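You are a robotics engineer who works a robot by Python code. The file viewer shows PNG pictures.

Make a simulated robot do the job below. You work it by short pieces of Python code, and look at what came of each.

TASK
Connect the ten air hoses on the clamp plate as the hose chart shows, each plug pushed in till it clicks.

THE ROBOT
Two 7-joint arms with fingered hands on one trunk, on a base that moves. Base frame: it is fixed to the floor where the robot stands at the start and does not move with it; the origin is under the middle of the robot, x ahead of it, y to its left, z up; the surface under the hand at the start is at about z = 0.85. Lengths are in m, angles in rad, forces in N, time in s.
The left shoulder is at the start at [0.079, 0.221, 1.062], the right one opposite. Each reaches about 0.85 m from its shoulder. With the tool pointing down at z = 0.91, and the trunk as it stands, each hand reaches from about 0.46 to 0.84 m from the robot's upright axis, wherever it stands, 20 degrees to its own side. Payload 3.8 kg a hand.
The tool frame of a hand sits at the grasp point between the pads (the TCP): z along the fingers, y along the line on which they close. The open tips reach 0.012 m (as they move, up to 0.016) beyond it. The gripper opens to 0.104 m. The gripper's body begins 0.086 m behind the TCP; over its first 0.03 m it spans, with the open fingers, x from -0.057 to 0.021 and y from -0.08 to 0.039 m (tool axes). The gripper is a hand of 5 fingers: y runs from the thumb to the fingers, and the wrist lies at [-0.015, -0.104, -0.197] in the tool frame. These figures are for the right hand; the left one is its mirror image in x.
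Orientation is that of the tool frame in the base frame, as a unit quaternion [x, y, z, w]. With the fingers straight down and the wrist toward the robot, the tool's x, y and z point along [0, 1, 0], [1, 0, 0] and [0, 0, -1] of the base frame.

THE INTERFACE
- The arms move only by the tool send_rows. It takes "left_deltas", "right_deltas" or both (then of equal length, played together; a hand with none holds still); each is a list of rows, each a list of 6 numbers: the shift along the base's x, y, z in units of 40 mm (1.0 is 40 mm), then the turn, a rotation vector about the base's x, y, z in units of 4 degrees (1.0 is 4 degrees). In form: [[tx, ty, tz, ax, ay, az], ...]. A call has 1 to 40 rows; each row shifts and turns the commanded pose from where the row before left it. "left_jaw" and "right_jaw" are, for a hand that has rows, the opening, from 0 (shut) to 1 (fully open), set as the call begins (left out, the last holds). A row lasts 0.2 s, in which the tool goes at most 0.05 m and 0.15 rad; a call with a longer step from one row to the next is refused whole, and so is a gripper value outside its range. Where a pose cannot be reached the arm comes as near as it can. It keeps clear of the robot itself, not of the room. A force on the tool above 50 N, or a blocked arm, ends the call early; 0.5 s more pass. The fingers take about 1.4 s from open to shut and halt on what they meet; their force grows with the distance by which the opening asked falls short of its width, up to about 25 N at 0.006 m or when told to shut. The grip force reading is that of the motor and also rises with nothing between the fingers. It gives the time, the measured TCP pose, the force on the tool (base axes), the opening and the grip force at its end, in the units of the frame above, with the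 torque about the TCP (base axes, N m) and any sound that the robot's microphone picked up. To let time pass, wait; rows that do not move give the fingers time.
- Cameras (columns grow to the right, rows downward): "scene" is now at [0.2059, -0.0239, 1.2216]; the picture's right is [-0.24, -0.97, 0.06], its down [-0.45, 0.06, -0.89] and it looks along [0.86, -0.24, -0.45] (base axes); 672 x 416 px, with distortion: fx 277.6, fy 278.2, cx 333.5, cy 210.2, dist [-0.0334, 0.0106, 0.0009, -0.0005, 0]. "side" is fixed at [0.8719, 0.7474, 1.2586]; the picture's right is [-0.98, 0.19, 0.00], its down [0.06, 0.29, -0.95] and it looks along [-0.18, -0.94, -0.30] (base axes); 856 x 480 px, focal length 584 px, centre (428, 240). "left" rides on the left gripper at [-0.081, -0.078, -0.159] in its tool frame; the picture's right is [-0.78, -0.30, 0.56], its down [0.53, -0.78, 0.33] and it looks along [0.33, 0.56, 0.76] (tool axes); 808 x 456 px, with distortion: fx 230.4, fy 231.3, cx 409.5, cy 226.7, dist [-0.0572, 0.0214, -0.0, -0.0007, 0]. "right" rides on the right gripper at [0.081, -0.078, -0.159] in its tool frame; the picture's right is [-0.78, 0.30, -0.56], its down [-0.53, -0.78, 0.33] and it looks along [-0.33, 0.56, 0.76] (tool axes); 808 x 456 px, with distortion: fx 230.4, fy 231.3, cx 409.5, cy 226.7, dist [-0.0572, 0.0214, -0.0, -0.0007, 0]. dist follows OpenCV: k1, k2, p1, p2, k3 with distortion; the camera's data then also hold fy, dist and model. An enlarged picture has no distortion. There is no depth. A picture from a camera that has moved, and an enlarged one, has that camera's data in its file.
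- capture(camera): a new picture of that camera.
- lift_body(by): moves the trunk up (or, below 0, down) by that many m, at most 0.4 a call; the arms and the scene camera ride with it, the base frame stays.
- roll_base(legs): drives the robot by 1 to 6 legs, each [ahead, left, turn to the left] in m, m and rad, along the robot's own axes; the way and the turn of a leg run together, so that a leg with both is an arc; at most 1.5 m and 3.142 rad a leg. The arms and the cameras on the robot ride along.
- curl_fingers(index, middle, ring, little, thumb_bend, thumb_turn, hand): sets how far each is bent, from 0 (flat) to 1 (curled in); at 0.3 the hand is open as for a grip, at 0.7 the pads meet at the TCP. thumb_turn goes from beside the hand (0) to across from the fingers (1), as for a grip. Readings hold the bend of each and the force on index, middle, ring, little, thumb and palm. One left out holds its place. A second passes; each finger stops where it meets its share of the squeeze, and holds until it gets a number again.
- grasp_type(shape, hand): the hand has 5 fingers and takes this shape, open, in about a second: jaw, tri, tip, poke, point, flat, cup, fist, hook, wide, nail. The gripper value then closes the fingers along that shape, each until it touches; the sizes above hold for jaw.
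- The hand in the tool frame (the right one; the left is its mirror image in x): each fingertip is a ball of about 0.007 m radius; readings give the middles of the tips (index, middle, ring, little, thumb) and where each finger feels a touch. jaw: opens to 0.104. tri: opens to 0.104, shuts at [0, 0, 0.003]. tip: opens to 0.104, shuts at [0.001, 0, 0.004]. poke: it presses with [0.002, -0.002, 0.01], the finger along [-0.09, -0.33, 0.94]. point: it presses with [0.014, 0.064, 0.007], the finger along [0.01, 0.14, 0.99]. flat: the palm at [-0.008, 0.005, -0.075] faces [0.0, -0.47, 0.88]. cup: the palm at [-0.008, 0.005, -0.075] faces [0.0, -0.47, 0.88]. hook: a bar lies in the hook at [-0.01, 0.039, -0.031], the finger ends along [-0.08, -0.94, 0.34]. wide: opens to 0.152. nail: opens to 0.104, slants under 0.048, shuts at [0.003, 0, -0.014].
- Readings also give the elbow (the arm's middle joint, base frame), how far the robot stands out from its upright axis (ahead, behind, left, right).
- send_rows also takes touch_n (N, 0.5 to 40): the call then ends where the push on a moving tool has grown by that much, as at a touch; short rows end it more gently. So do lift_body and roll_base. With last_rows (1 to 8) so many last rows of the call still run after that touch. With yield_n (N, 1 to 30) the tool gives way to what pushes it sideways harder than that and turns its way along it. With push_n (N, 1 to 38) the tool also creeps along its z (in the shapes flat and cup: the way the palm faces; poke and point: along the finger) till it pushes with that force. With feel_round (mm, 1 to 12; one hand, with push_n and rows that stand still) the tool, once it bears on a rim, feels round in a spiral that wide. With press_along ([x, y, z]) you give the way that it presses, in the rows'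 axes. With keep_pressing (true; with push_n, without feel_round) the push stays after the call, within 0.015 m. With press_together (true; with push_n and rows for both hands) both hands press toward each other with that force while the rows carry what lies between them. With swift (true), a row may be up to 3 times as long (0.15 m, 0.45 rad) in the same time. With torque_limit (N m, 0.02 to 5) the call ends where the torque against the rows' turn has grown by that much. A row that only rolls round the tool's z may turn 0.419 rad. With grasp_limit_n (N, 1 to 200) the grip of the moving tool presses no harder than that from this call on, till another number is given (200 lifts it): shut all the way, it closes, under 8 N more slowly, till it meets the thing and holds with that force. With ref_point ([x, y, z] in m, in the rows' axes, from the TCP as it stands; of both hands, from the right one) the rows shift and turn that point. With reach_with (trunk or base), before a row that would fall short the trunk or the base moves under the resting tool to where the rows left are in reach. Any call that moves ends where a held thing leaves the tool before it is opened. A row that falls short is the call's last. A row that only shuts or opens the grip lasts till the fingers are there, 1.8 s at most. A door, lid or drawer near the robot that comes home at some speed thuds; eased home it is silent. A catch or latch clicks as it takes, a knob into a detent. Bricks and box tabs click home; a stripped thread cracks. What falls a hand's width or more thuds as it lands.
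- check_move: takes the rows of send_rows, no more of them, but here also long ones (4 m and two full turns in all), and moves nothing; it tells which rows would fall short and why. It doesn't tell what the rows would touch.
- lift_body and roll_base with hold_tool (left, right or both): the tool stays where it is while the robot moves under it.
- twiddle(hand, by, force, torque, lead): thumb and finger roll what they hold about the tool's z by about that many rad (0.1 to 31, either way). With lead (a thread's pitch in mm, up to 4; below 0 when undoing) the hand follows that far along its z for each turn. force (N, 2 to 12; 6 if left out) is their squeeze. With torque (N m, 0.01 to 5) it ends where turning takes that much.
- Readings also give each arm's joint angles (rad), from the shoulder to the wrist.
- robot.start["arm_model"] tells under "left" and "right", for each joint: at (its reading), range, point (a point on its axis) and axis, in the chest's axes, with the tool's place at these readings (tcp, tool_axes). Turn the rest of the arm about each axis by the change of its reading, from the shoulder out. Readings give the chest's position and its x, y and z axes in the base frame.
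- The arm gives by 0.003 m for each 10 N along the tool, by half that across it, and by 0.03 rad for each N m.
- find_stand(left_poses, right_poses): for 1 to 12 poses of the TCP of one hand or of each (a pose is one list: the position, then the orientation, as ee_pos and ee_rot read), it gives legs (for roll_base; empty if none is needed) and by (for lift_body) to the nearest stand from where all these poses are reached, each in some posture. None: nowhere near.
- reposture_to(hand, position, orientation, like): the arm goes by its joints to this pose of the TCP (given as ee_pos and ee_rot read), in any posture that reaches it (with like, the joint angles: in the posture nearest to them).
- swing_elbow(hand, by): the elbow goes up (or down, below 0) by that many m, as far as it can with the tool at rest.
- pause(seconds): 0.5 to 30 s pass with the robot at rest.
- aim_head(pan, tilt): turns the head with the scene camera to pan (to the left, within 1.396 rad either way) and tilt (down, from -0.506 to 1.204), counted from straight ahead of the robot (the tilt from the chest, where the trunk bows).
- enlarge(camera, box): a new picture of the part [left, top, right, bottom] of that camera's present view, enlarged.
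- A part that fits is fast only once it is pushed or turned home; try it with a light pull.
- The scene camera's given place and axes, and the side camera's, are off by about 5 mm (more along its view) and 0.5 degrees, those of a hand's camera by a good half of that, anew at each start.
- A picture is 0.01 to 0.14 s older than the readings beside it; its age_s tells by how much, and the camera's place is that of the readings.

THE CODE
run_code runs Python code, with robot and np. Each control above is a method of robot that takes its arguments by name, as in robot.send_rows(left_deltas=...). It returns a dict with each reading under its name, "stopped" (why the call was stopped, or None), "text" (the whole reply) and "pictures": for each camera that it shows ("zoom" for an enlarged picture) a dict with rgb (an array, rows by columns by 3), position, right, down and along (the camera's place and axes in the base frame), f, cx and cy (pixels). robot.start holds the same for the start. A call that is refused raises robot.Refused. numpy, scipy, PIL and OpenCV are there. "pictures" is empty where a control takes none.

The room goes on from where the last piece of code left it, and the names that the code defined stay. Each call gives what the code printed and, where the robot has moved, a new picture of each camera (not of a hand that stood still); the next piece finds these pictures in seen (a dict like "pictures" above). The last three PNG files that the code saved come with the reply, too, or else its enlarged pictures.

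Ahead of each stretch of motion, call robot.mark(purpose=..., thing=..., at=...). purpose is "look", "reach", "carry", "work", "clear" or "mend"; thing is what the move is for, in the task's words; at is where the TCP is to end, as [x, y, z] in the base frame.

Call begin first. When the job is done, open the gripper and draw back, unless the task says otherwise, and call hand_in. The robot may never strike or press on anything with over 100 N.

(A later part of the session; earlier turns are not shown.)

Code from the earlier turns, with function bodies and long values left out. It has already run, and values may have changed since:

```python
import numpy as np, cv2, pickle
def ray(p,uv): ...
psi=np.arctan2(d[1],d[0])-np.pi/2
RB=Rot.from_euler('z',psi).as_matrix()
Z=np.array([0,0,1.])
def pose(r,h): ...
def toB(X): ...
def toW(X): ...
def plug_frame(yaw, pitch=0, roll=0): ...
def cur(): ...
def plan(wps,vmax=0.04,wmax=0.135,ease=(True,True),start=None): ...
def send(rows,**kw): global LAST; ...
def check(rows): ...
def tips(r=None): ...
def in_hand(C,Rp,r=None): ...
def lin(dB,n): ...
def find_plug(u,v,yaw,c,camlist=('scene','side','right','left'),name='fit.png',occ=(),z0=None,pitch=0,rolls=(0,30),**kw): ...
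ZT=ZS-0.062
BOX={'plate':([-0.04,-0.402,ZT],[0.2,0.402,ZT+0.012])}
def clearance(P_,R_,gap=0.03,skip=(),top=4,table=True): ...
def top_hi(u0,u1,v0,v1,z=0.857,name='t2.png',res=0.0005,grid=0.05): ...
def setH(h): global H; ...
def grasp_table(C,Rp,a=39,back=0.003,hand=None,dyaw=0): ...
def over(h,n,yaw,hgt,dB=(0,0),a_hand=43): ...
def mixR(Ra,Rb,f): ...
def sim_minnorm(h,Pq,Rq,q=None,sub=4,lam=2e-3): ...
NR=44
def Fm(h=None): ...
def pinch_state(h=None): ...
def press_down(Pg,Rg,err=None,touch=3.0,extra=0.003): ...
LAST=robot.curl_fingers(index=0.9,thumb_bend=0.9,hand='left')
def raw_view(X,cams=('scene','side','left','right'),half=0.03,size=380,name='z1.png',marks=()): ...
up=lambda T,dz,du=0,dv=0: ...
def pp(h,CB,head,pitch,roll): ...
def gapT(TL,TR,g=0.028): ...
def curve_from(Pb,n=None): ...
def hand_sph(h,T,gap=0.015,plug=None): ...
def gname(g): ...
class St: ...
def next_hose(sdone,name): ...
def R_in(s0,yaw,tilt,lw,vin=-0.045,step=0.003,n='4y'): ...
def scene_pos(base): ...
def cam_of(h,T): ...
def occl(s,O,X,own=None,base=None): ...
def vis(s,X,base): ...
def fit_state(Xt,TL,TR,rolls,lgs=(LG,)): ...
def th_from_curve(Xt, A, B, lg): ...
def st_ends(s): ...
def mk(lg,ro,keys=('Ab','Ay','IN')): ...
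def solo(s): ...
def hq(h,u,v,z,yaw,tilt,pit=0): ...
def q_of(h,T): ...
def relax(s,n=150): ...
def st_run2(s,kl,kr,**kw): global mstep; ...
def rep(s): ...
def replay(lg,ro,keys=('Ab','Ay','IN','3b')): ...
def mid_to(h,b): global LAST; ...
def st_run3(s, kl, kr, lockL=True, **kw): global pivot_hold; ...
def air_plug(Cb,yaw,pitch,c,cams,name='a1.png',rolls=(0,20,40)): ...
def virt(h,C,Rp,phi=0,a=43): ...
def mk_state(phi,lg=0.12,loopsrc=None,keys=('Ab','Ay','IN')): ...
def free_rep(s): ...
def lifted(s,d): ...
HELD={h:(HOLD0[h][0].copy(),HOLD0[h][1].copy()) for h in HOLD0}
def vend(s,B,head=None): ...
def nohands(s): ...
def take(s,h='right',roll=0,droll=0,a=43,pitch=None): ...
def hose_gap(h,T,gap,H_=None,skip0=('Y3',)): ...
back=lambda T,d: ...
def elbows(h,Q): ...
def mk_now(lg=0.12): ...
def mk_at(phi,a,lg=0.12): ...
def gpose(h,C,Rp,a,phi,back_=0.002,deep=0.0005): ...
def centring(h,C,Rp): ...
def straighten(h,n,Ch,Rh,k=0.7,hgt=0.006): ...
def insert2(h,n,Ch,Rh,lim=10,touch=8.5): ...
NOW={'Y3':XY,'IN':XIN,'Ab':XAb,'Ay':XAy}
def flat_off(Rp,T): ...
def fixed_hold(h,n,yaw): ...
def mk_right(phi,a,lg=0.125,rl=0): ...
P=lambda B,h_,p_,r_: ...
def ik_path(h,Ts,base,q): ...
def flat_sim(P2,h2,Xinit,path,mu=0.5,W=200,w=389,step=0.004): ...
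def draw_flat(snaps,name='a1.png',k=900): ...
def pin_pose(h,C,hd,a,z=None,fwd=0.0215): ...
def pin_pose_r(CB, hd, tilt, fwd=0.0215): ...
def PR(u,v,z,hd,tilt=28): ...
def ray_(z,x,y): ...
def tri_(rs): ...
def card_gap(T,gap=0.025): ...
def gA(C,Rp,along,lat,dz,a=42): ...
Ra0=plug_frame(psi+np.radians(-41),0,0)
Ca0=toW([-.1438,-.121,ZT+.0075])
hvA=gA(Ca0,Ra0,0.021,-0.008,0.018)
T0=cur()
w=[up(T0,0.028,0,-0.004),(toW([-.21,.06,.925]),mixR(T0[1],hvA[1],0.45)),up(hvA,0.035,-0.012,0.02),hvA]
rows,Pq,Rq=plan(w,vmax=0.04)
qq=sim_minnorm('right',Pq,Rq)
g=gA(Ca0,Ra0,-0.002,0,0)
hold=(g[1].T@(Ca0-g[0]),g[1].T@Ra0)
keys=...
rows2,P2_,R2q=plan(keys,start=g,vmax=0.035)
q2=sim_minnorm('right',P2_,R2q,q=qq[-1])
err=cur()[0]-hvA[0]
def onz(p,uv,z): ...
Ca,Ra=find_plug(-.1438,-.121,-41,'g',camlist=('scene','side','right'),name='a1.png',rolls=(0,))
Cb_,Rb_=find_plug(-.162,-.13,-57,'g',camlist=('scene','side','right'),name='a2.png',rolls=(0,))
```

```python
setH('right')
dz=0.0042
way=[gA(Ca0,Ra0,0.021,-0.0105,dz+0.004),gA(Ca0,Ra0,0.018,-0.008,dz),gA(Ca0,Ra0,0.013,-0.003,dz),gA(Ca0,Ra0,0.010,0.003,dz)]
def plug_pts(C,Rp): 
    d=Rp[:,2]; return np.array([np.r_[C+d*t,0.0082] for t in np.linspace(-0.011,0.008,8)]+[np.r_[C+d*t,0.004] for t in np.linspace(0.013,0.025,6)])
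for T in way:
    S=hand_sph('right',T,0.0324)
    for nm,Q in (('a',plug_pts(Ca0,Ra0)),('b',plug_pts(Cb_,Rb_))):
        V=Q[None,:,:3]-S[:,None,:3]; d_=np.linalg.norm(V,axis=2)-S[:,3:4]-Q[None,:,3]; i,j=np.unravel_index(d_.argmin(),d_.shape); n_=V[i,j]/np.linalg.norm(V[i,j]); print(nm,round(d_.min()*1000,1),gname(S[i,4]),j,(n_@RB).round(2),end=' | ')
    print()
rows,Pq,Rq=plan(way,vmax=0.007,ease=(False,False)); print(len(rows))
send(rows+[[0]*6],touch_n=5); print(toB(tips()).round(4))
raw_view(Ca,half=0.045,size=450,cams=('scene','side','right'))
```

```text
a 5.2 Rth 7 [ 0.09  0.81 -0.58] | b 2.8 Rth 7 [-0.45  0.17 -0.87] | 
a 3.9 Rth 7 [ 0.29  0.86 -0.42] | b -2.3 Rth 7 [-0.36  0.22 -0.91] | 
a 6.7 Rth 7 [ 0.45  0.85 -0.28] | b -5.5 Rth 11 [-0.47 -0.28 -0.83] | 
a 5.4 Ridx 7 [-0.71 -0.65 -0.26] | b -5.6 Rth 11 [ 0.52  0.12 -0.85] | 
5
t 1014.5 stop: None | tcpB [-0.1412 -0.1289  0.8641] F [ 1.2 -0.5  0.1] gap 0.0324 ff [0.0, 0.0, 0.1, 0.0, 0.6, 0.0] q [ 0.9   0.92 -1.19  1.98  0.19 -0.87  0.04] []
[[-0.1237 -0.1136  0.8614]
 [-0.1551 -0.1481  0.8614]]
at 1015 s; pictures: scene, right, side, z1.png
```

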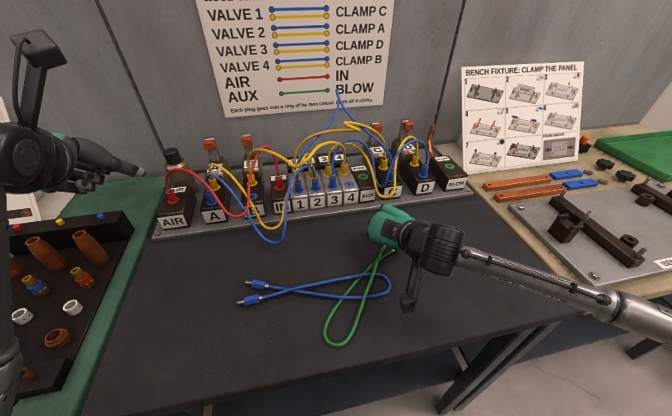

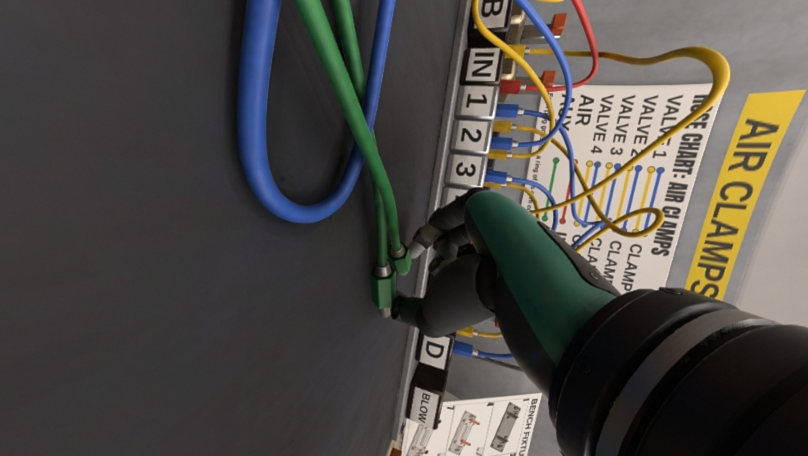

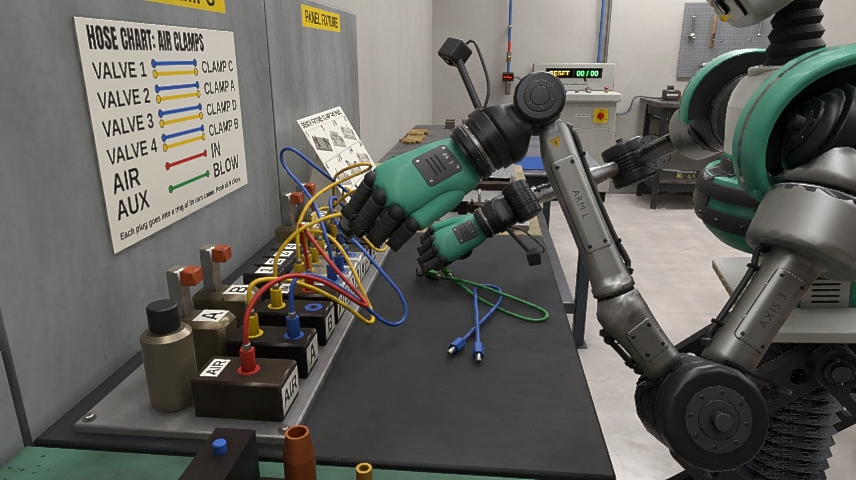

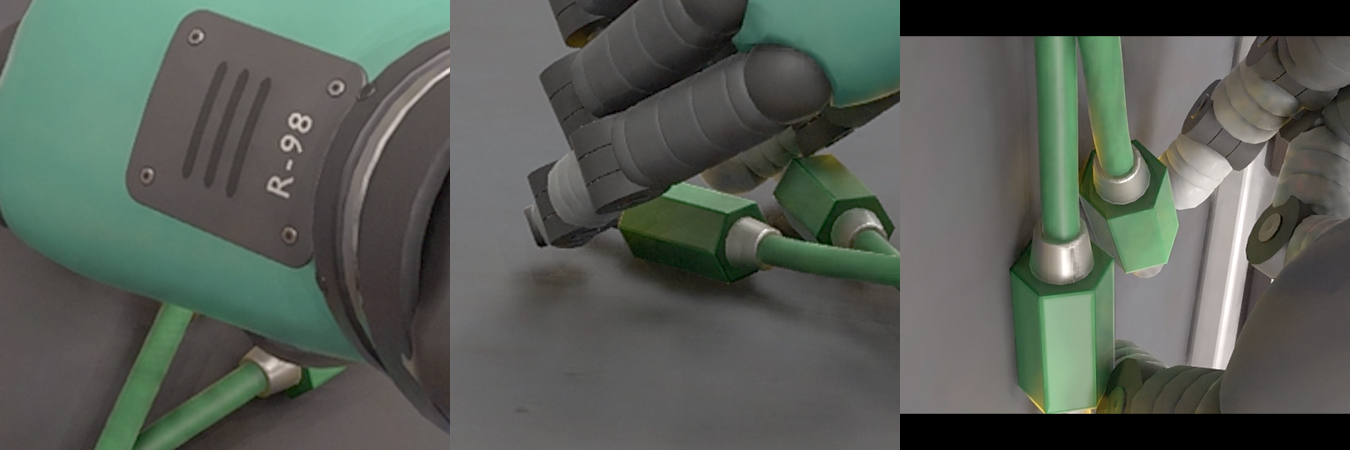

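```python
Ca,Ra=find_plug(-.146,-.119,-38,'g',camlist=('side','right'),name='a1.png',rolls=(0,))
Cb_,Rb_=find_plug(-.172,-.129,-62,'g',camlist=('scene','side','right'),name='a2.png',rolls=(0,))
```

```text
plug [-0.1471 -0.1164  0.857 ] yaw -35.7 pitch -3.7 roll -1.7 [22, 36] [-0.1  0.3  0.3  0.2] 0.62
plug [-0.1752 -0.1309  0.8573] yaw -66.2 pitch 0.1 roll -7.9 [27, 21, 63] [-0.  -0.1  0.2 -0.2 -0.2 -0.1] 0.65
at 1015 s; pictures: a1.png, a2.png
```

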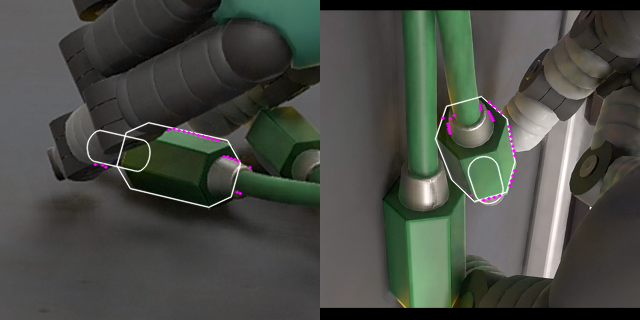

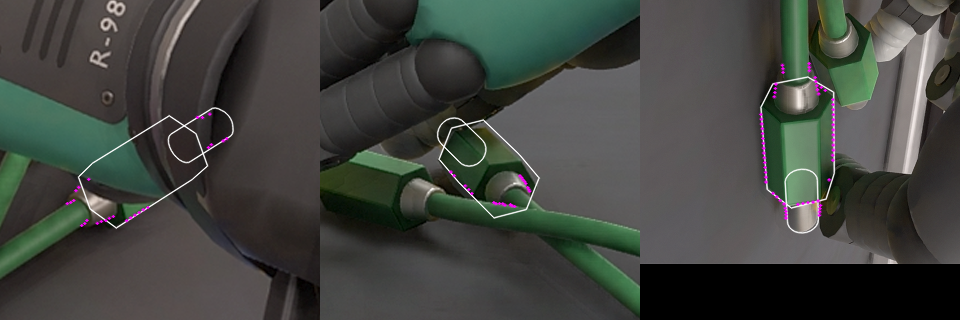

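```python
Ra0=plug_frame(psi+np.radians(-37),0,0); Ca0=toW([-.1471,-.1166,ZT+.0075])
hv=gA(Ca0,Ra0,-0.002,-0.001,0.0035)
rows,Pq,Rq=plan([hv],vmax=0.006,ease=(False,False)); send(rows+[[0]*6]*2,jaw=0.205,touch_n=5); err=cur()[0]-hv[0]; print((err@RB).round(4),toB(tips()).round(4))
Ca,Ra=find_plug(-.1471,-.1166,-37,'g',camlist=('side','right'),name='a1.png',rolls=(0,))
centring('right',Ca,Ra)
raw_view(Ca,half=0.04,size=450,cams=('side','right'))
```

```text
t 1016.2 stop: None | tcpB [-0.1499 -0.1116  0.864 ] F [-0.   0.   0.3] gap 0.0211 ff [0.0, 0.0, 0.0, 0.0, 0.2, 0.0] q [ 0.9   0.92 -1.2   2.02  0.19 -0.84  0.01] []
[ 0.0001  0.0015 -0.    ] [[-0.137  -0.0995  0.8608]
 [-0.1599 -0.1281  0.8614]]
plug [-0.138  -0.1117  0.8519] yaw -20.6 pitch -13.7 roll 6.8 [11, 17] [0.  0.1 0.  0. ] 0.89
  plug centre from the tips (mm): outward 3.9 along pin 10.9 across 8.0
at 1016 s; pictures: scene, right, side, a1.png, z1.png
```

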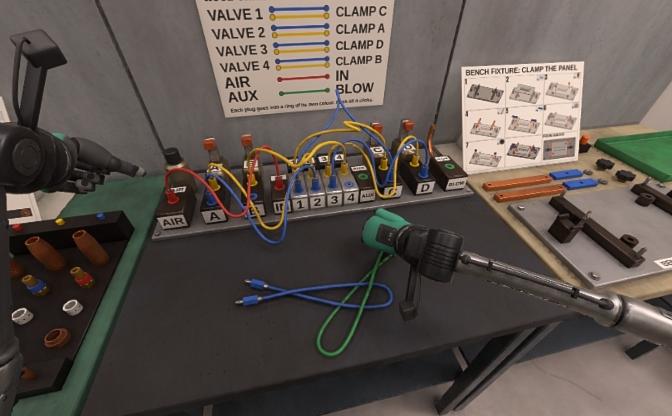

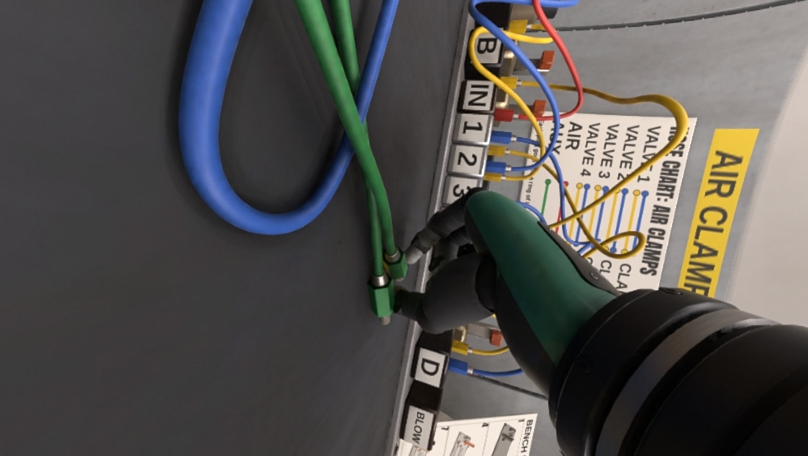

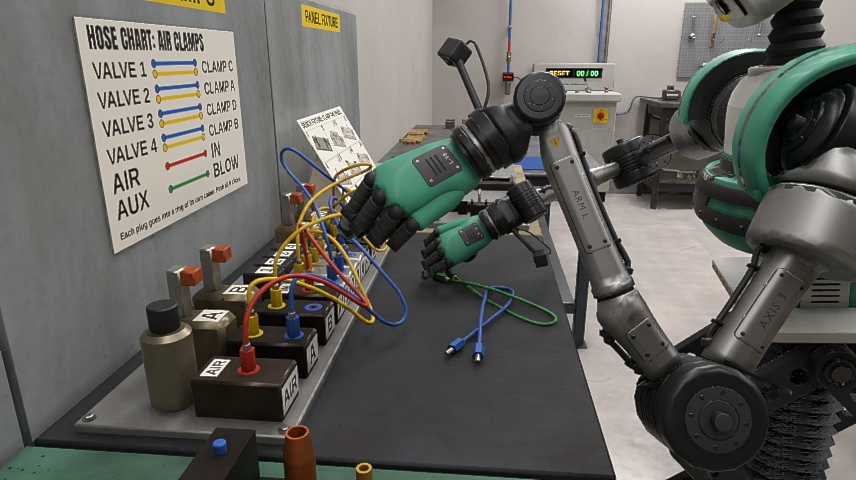

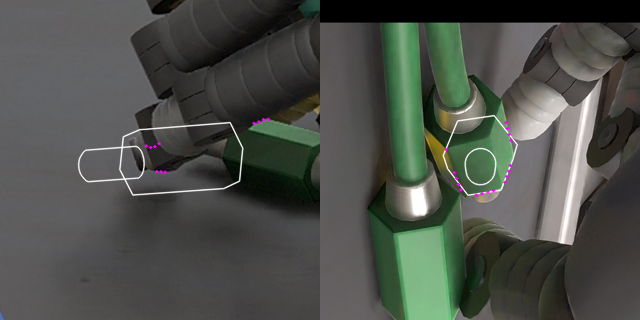

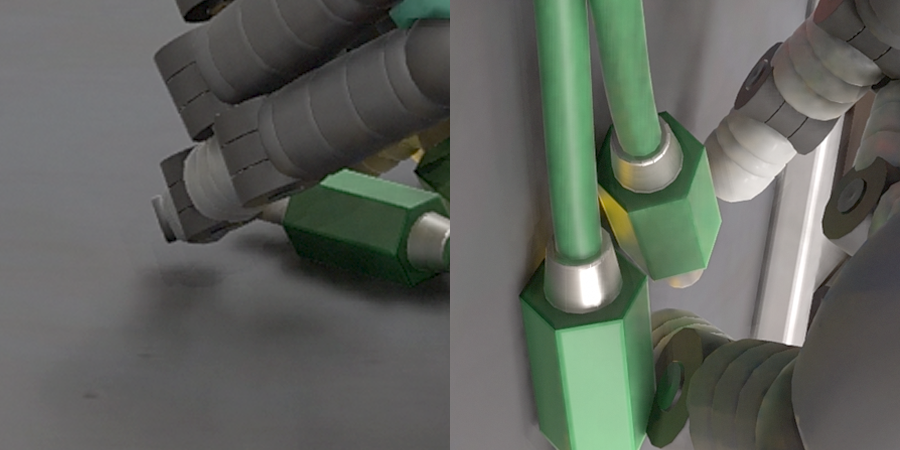

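```python
Ca,Ra=find_plug(-.162,-.105,-38,'g',camlist=('side','right'),name='a1.png',rolls=(0,))
Cb_,Rb_=find_plug(-.188,-.118,-62,'g',camlist=('scene','side','right'),name='a2.png',rolls=(0,))
top_hi(-.41,-.10,-.2,.23,res=0.0004,name='t2.png')
```

```text
plug [-0.1671 -0.1014  0.8565] yaw -34.7 pitch -2.1 roll 2.5 [36, 36] [0.2 0.4 0.3 0.1] 0.65
plug [-0.1842 -0.1211  0.8568] yaw -60.1 pitch 2.2 roll -10.7 [19, 30, 59] [-0.1 -0.1  0.2 -0.2 -0.2 -0. ] 0.57
at 1016 s; pictures: a1.png, a2.png, t2.png
```

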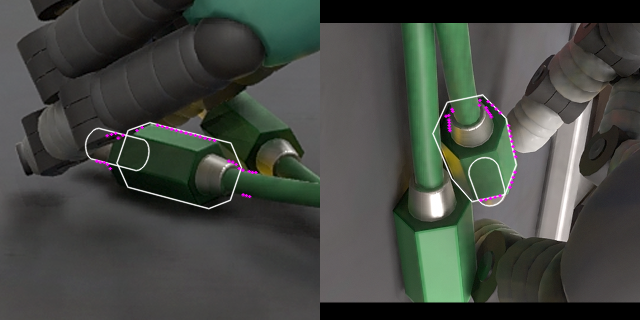

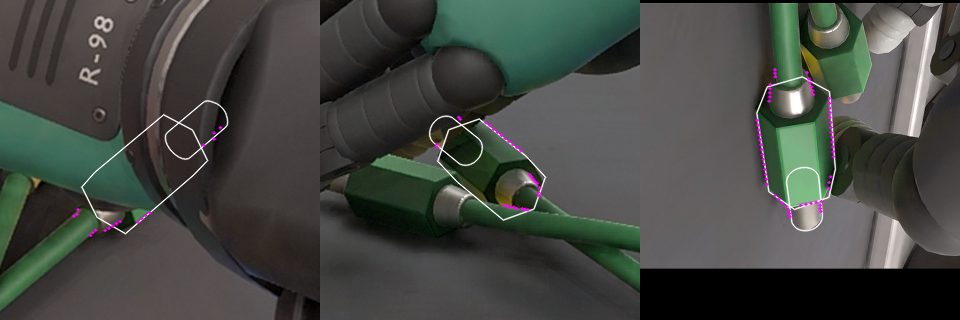

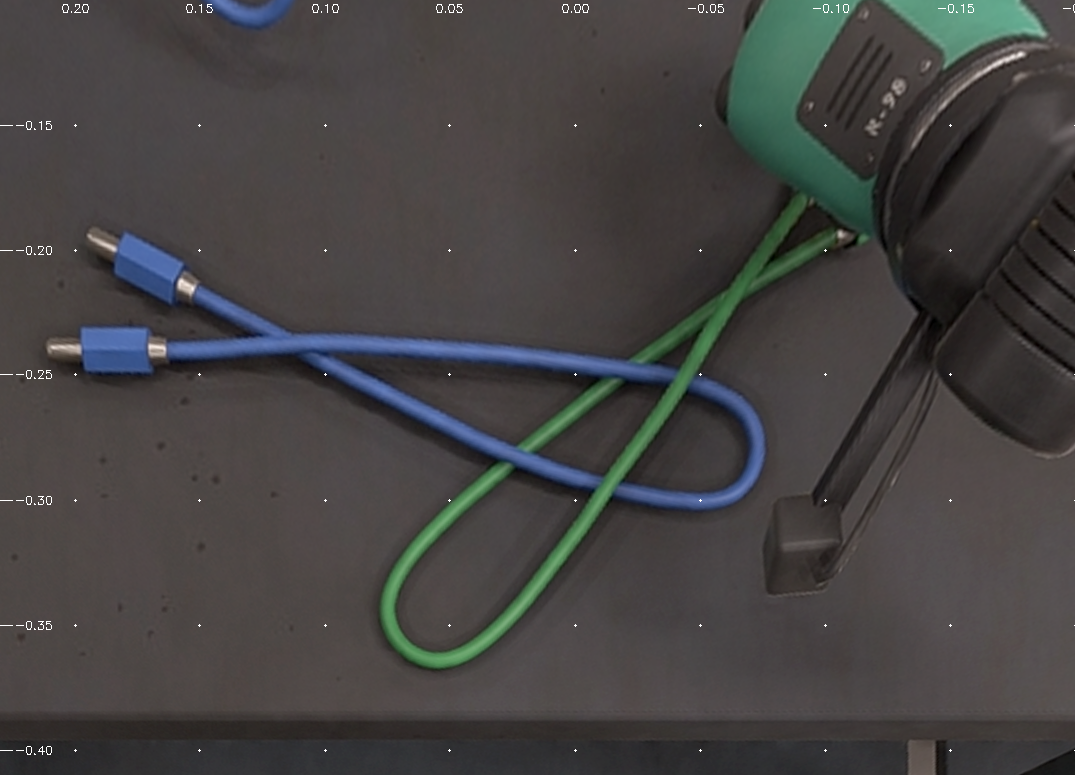

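```python
robot.mark(purpose='mend',thing='green hose plug for BLOW',at=Ca.tolist())
send(lin([-0.0035,-0.004,0.0],3)+[[0]*6]*2,jaw=0.42); print(toB(tips()).round(4))
Ca,Ra=find_plug(-.168,-.100,-34,'g',camlist=('side','right'),name='a1.png',rolls=(0,))
Cb_,Rb_=find_plug(-.194,-.123,-66,'g',camlist=('scene','side','right'),name='a2.png',rolls=(0,))
```

```text
t 1017.3 stop: None | tcpB [-0.1523 -0.118   0.8637] F [0.4 0.1 0.1] gap 0.0428 ff [0.0, 0.1, 0.0, 0.0, 0.1, 0.0] q [ 0.89  0.94 -1.2   2.03  0.19 -0.83  0.02] []
[[-0.1324 -0.0962  0.8611]
 [-0.1688 -0.1427  0.862 ]]
plug [-0.167  -0.1025  0.856 ] yaw -33.6 pitch -1.6 roll 4.4 [39, 39] [0.2 0.2 0.2 0.1] 0.64
plug [-0.1903 -0.125   0.8567] yaw -66.2 pitch 3.7 roll -7.4 [25, 24, 60] [-0.2 -0.2  0.4 -0.5 -0.5 -0.2] 0.61
at 1017 s; pictures: scene, right, side, a1.png, a2.png
```

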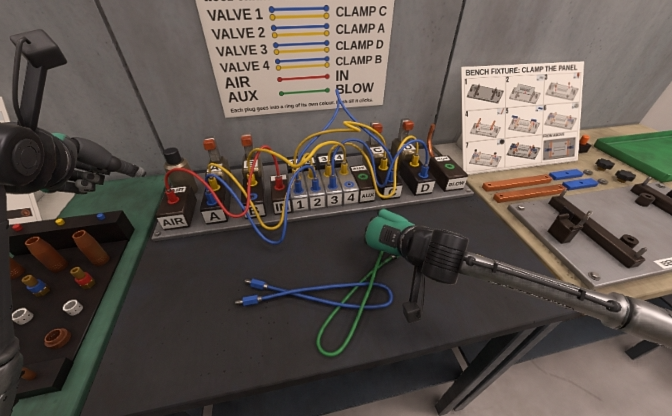

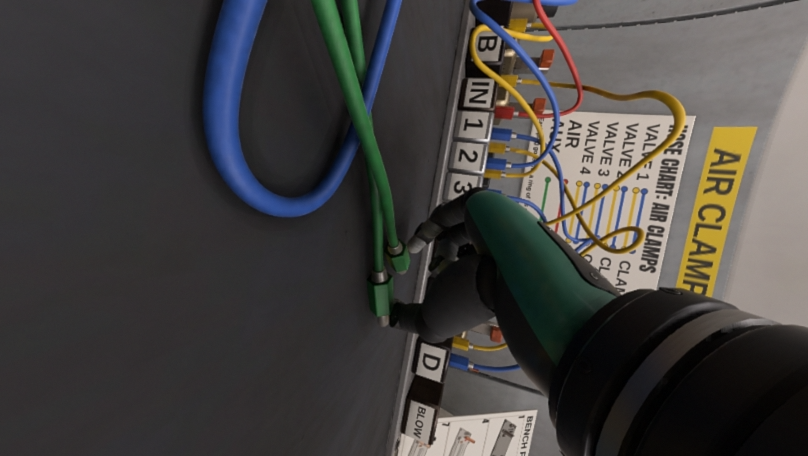

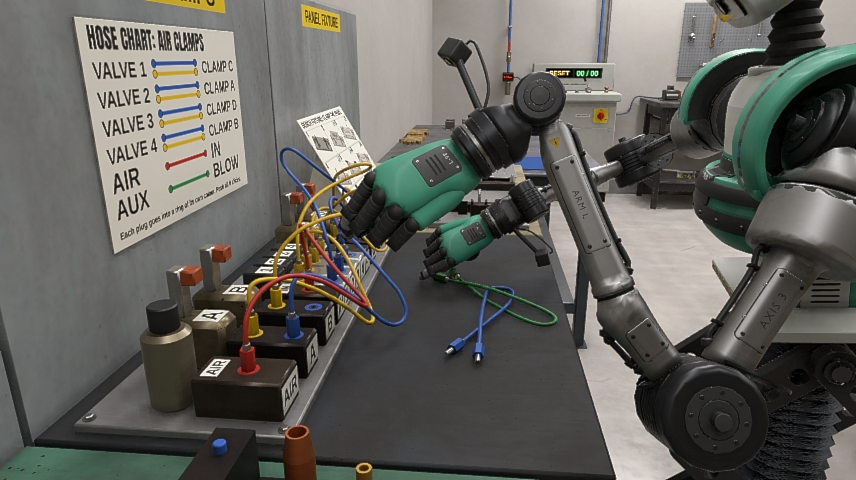

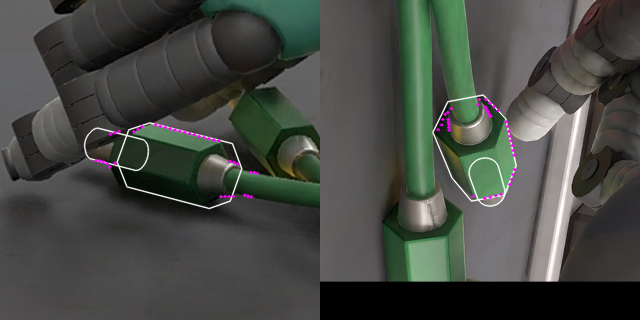

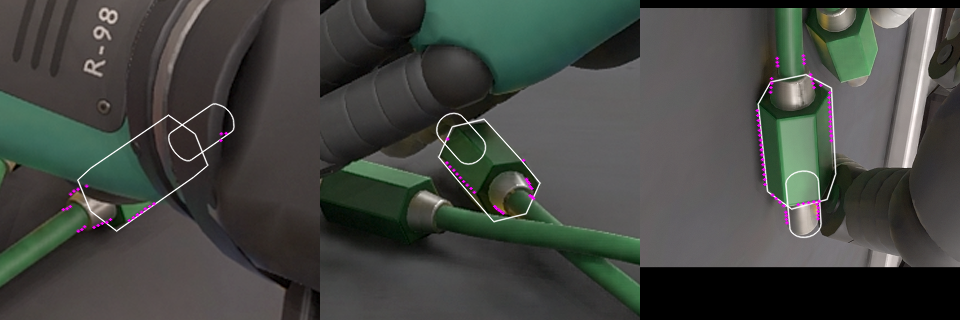

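```python
Ra0=plug_frame(psi+np.radians(-35),0,0); Ca0=toW([-.1665,-.103,ZT+.0075])
def ovl(T,gap):
    S=hand_sph('right',T,gap); o=[]
    for nm,Q in (('a',plug_pts(Ca0,Ra0)),('b',plug_pts(Cb_,Rb_))):
        V=Q[None,:,:3]-S[:,None,:3]; d_=np.linalg.norm(V,axis=2)-S[:,3:4]-Q[None,:,3]; i,j=np.unravel_index(d_.argmin(),d_.shape); n_=V[i,j]/np.linalg.norm(V[i,j]); o.append((nm,round(float(d_.min())*1000,1),gname(S[i,4]),(n_@RB).round(2).tolist()))
    return o
for a in (42,52,58,65):
    print(a,ovl(gA(Ca0,Ra0,-0.001,-0.0015,0.002,a),0.021))
hv=gA(Ca0,Ra0,-0.001,-0.0015,0.011,58)
rows,Pq,Rq=plan([up(cur(),0.011,0.001,0.003),hv],vmax=0.012,wmax=0.1); print(len(rows)); 
send(rows+[[0]*6],jaw=0.2,touch_n=6); err=cur()[0]-hv[0]; print((err@RB).round(4),toB(tips()).round(4))
Ca,Ra=find_plug(-.1665,-.103,-35,'g',camlist=('side','right'),name='a1.png',rolls=(0,))
Cb_,Rb_=find_plug(-.190,-.125,-66,'g',camlist=('scene','side','right'),name='a2.png',rolls=(0,))
centring('right',Ca,Ra)
raw_view(Ca,half=0.04,size=450,cams=('scene','side','right'))
```

```text
42 [('a', 1.6, 'Rth', [0.6, 0.76, -0.24]), ('b', -4.2, 'Rth', [-0.55, -0.24, -0.8])]
52 [('a', 1.6, 'Rth', [0.6, 0.76, -0.24]), ('b', -2.8, 'Rth', [-0.5, -0.33, -0.8])]
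58 [('a', 1.6, 'Rth', [0.6, 0.77, -0.24]), ('b', -2.1, 'Rth', [-0.7, -0.27, -0.65])]
65 [('a', 1.5, 'Rth', [0.59, 0.77, -0.24]), ('b', -1.5, 'Rth', [-0.65, -0.39, -0.65])]
6
t 1019.2 stop: None | tcpB [-0.1684 -0.0963  0.8733] F [-0.4  0.2  0.6] gap 0.0219 ff [0.0, 0.0, 0.1, 0.1, 0.0, 0.0] q [ 1.01  0.96 -1.18  2.01  0.69 -0.85 -0.14] []
[-0.0006  0.004   0.0012] [[-0.1564 -0.0836  0.8702]
 [-0.1772 -0.1119  0.8704]]
plug [-0.165  -0.1025  0.8554] yaw -33.7 pitch -0.1 roll -0.9 [34, 47] [-0.1 -0.6 -0.5 -0.2] 0.49
plug [-0.1888 -0.1235  0.8565] yaw -61.0 pitch 5.9 roll 0.3 [49, 30, 70] [-0.4 -0.7  0.2 -0.4 -0.8  0.1] 0.59
  plug centre from the tips (mm): outward 15.0 along pin 4.1 across -2.9
at 1019 s; pictures: scene, right, side, a1.png, a2.png, z1.png
```

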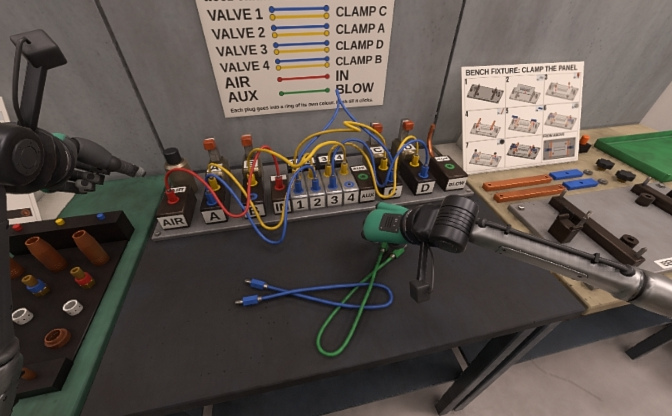

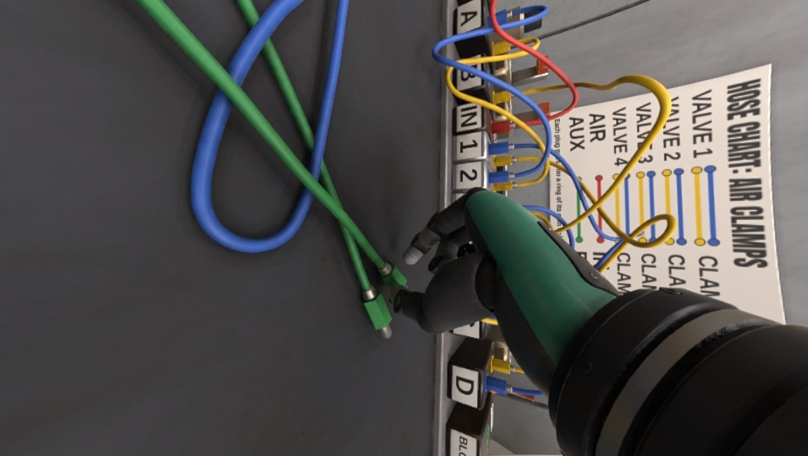

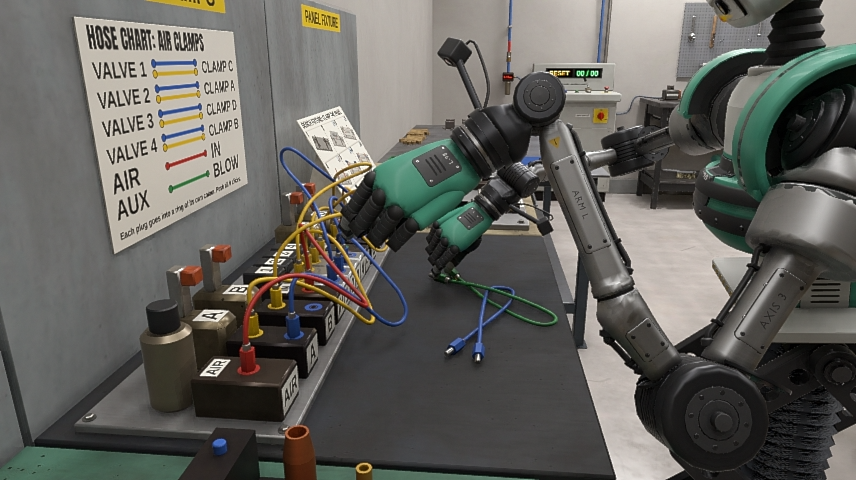

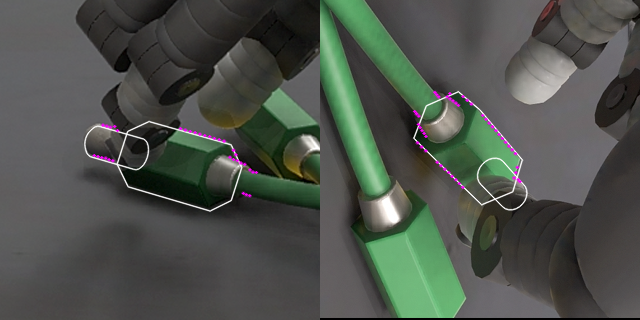

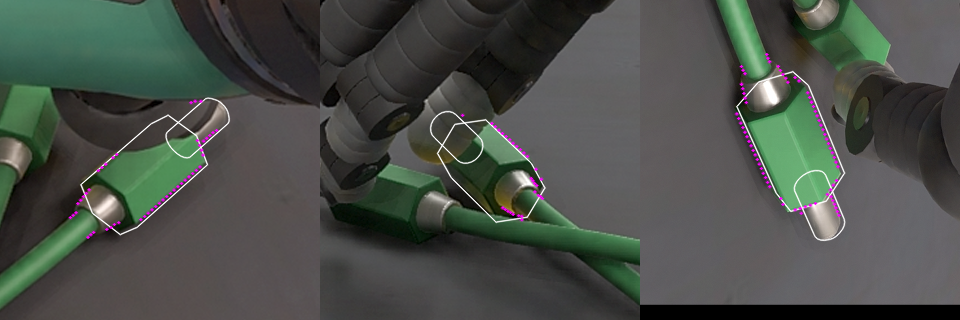

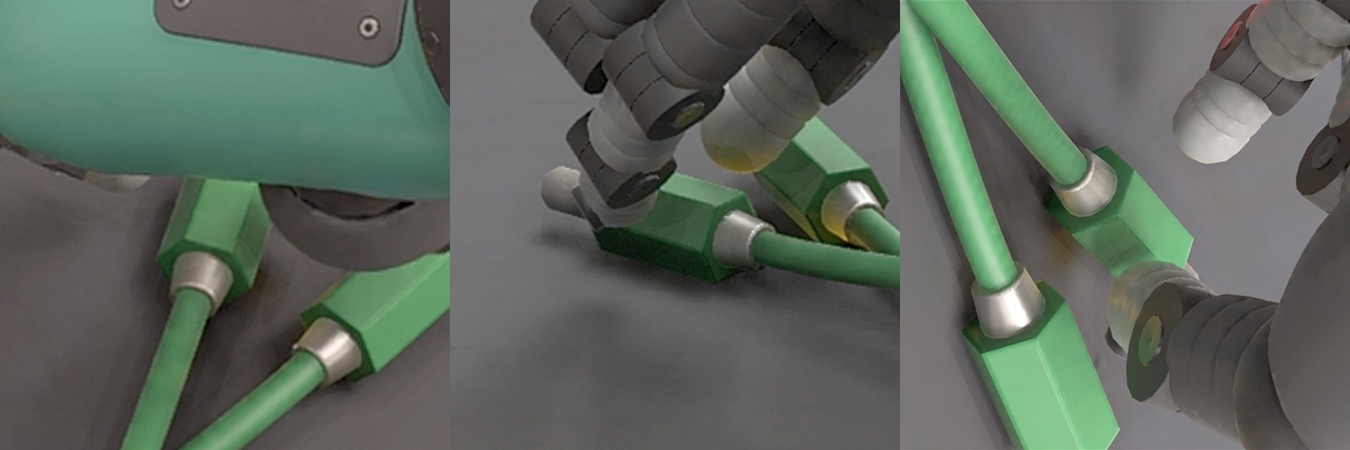

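```python
Ra0=plug_frame(psi+np.radians(-35),0,0); Ca0=toW([-.1653,-.1025,ZT+.0075])
g=gA(Ca0,Ra0,-0.0015,-0.0012,0.0,58)
e,T=press_down(g[0]-Z*0.0005,g[1],err,touch=5.5,extra=0.005)
Ca,Ra=find_plug(-.1653,-.1025,-35,'g',camlist=('scene','side','right'),name='a1.png',rolls=(0,))
centring('right',Ca,Ra); print(LAST.get('right_touch'))
raw_view(Ca,half=0.035,size=450,cams=('scene','side','right'))
```

```text
t 1020.9 stop: stopped in row 6 (right hand): the force on the tool changed by as much as was asked; the commanded pose now lies on the row's line, as far along as the tool got | tcpB [-0.1672 -0.0996  0.862 ] F [0.1 1.3 3.1] gap 0.0171 ff [1.1, 0.0, 0.0, 0.1, 2.0, 0.0] q [ 0.99  0.96 -1.19  2.    0.66 -0.82 -0.14] []
  off [-0.      0.0002  0.0014] tips [[-0.1548, -0.0853, 0.8585], [-0.176, -0.1153, 0.8591]]
plug [-0.1657 -0.1017  0.8555] yaw -33.3 pitch -0.2 roll 0.2 [15, 25, 52] [-0.5 -0.2  0.2 -0.5 -0.6  0.3] 0.53
  plug centre from the tips (mm): outward 3.4 along pin 0.5 across -1.4
[[0.0033, 0.0205, 0.0131], None, None, None, [0.0028, -0.0219, 0.0127]]
at 1021 s; pictures: scene, right, side, a1.png, z1.png
```

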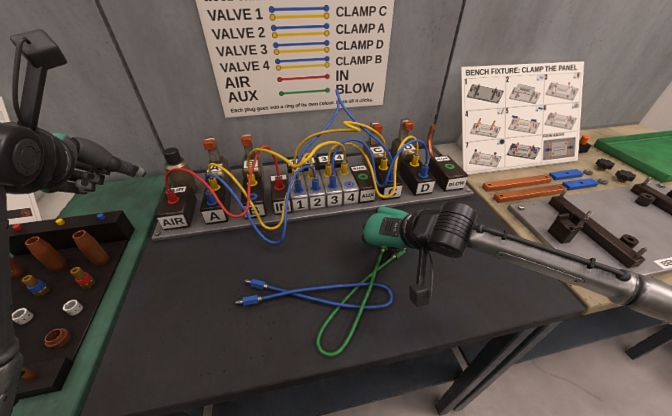

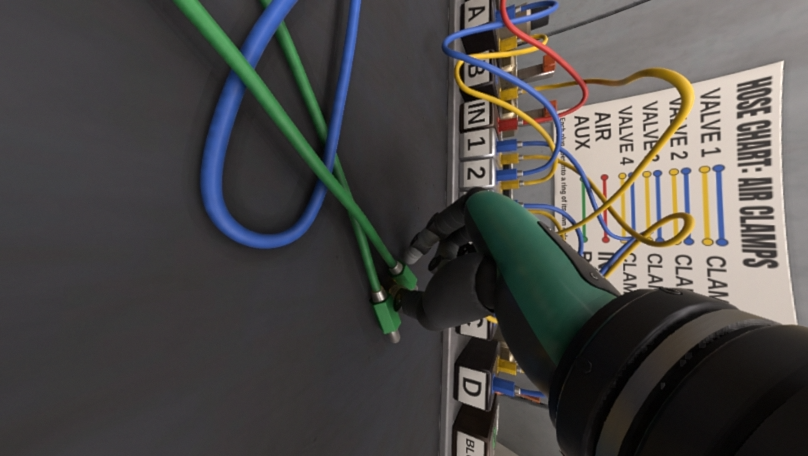

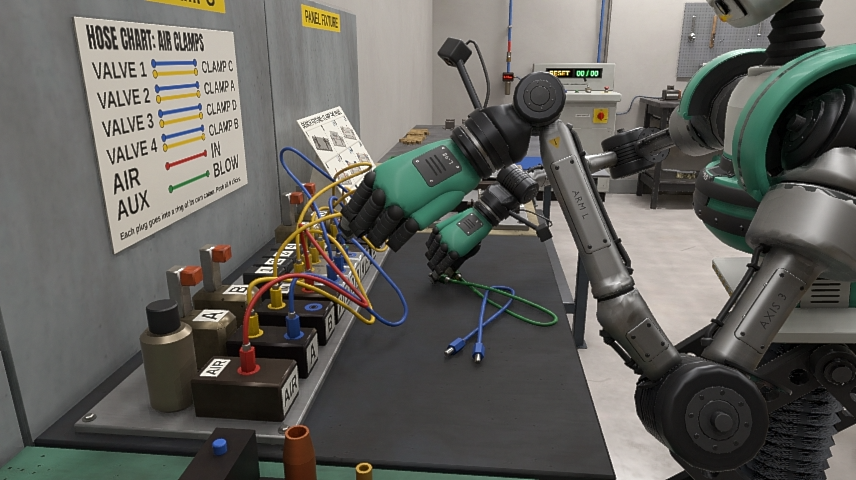

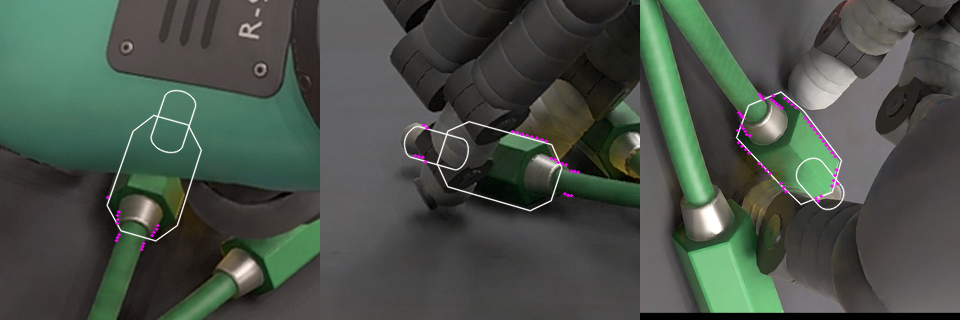

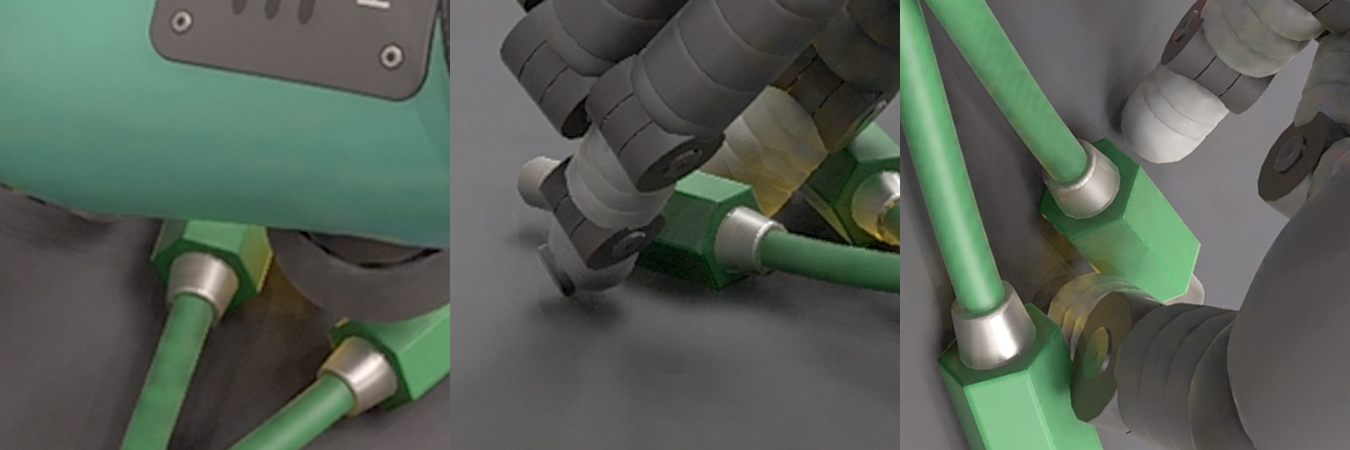

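```python
F=Fm(); r=send(lin([-0.0018,0.0001,-max(0.0008,(7-F[2])/2000)],1)+[[0]*6]*5,jaw=0.0,grasp_limit_n=16); pinch_state(); print(toB(tips()).round(4).tolist(),LAST.get('right_touch'))
HELD['right']=in_hand(Ca0+Z*0.0003,Ra0)
raw_view(Ca,half=0.03,size=450,cams=('scene','side','right'))
```

```text
t 1022.6 stop: None | tcpB [-0.1694 -0.0997  0.8625] F [1.4 0.9 6. ] gap 0.0075 ff [18.1, 0.0, 0.0, 0.0, 14.5, 0.0] q [ 0.98  0.96 -1.19  2.    0.66 -0.82 -0.14] []
   right pinch: tips dx 0.0004 dy 0.0255 dz 0.0013 force 18.1 14.5
[[-0.1606, -0.0912, 0.8585], [-0.1754, -0.112, 0.8597]] [[0.0013, 0.0085, 0.0061], None, None, None, [0.0012, -0.0079, 0.005]]
at 1023 s; pictures: scene, right, side, z1.png
```

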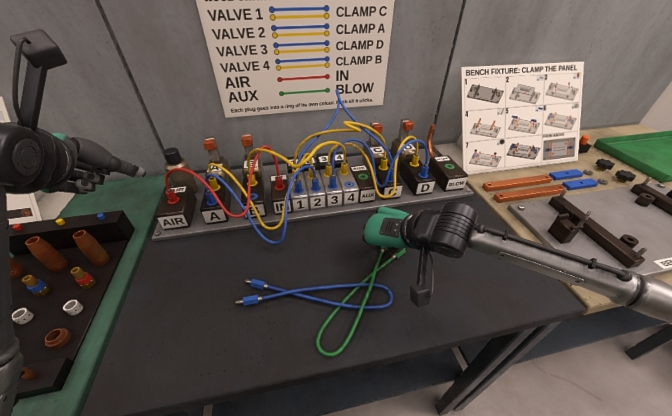

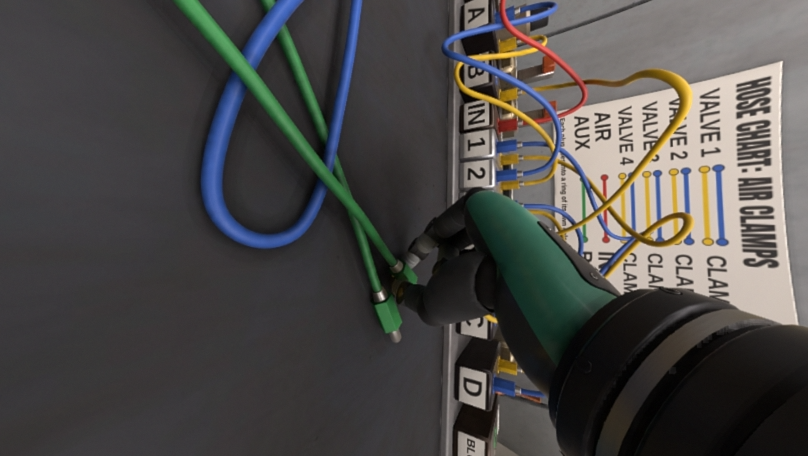

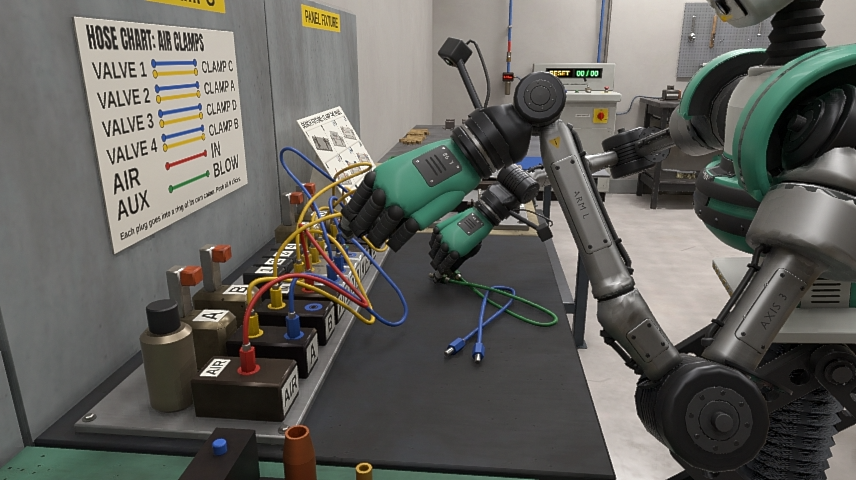

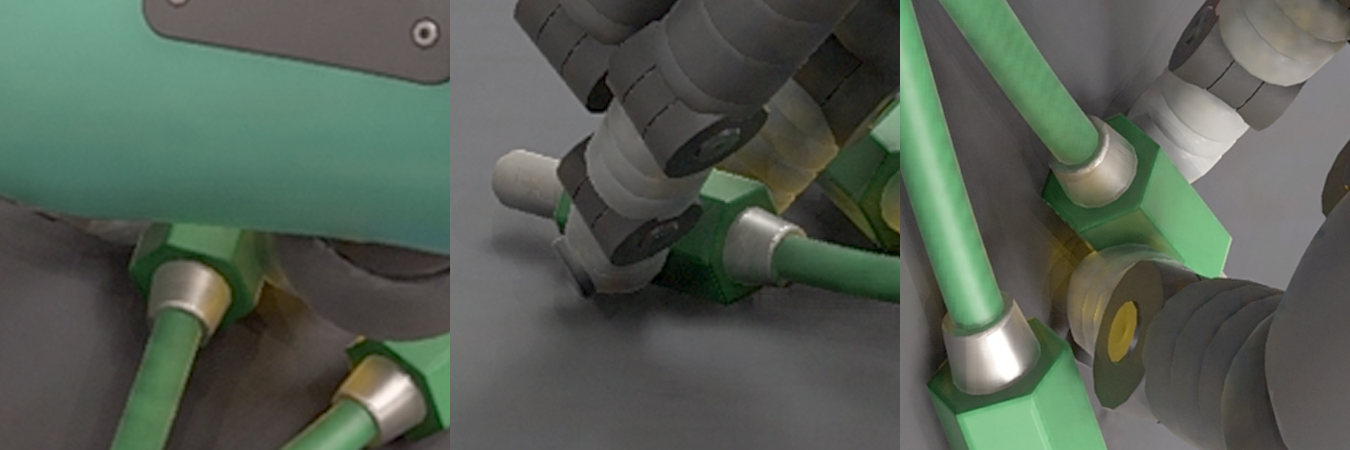

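```python
GP=np.array([(-.176,-.0945),(-.195,-.081),(-.22,-.063),(-.252,-.044),(-.295,-.013),(-.33,.012),(-.355,.036),(-.364,.056),(-.345,.075),(-.315,.06),(-.283,.025),(-.248,-.018),(-.22,-.062),(-.203,-.095),(-.195,-.112)])
XG=toB(curve_from(np.c_[GP,np.full(len(GP),ZT+.003)],NR+1))[:,:2]
P2=(-.1655,-.102); sns=[]
for path,mu in (([[-.165,-.16,-48],[-.16,-.23,-52],[-.14,-.30,-48],[-.08,-.345,-30],[-.01,-.352,-10]],.4),
                ([[-.15,-.16,-45],[-.13,-.23,-50],[-.11,-.30,-48],[-.07,-.345,-30],[-.01,-.352,-10]],.4),
                ([[-.18,-.16,-50],[-.19,-.23,-58],[-.16,-.30,-50],[-.09,-.345,-30],[-.01,-.352,-10]],.4),
                ([[-.15,-.16,-45],[-.13,-.23,-50],[-.11,-.30,-48],[-.07,-.345,-30],[-.01,-.352,-10]],.25)):
    sn,M=flat_sim(P2,-34,XG,path,mu=mu); sns.append(sn); print([(s[1][-1].round(3).tolist(),round(np.degrees(s[2]))) for s in sn], np.abs(M).max().round())
draw_flat(sns)
```

```text
length 0.519
[([-0.188, -0.127], -60), ([-0.17, -0.149], -65), ([-0.131, -0.19], -57), ([-0.093, -0.213], -34), ([-0.069, -0.215], -1), ([-0.059, -0.211], 27)] 3.0
[([-0.188, -0.127], -60), ([-0.163, -0.158], -66), ([-0.118, -0.209], -61), ([-0.075, -0.244], -47), ([-0.044, -0.256], -22), ([-0.023, -0.253], 3)] 1.0
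[([-0.188, -0.127], -60), ([-0.175, -0.144], -64), ([-0.142, -0.175], -53), ([-0.109, -0.191], -25), ([-0.093, -0.19], 10), ([-0.088, -0.186], 41)] 3.0
[([-0.188, -0.127], -59), ([-0.158, -0.163], -61), ([-0.113, -0.214], -56), ([-0.071, -0.251], -43), ([-0.039, -0.265], -20), ([-0.013, -0.265], 4)] 1.0
at 1023 s; pictures: a1.png
```

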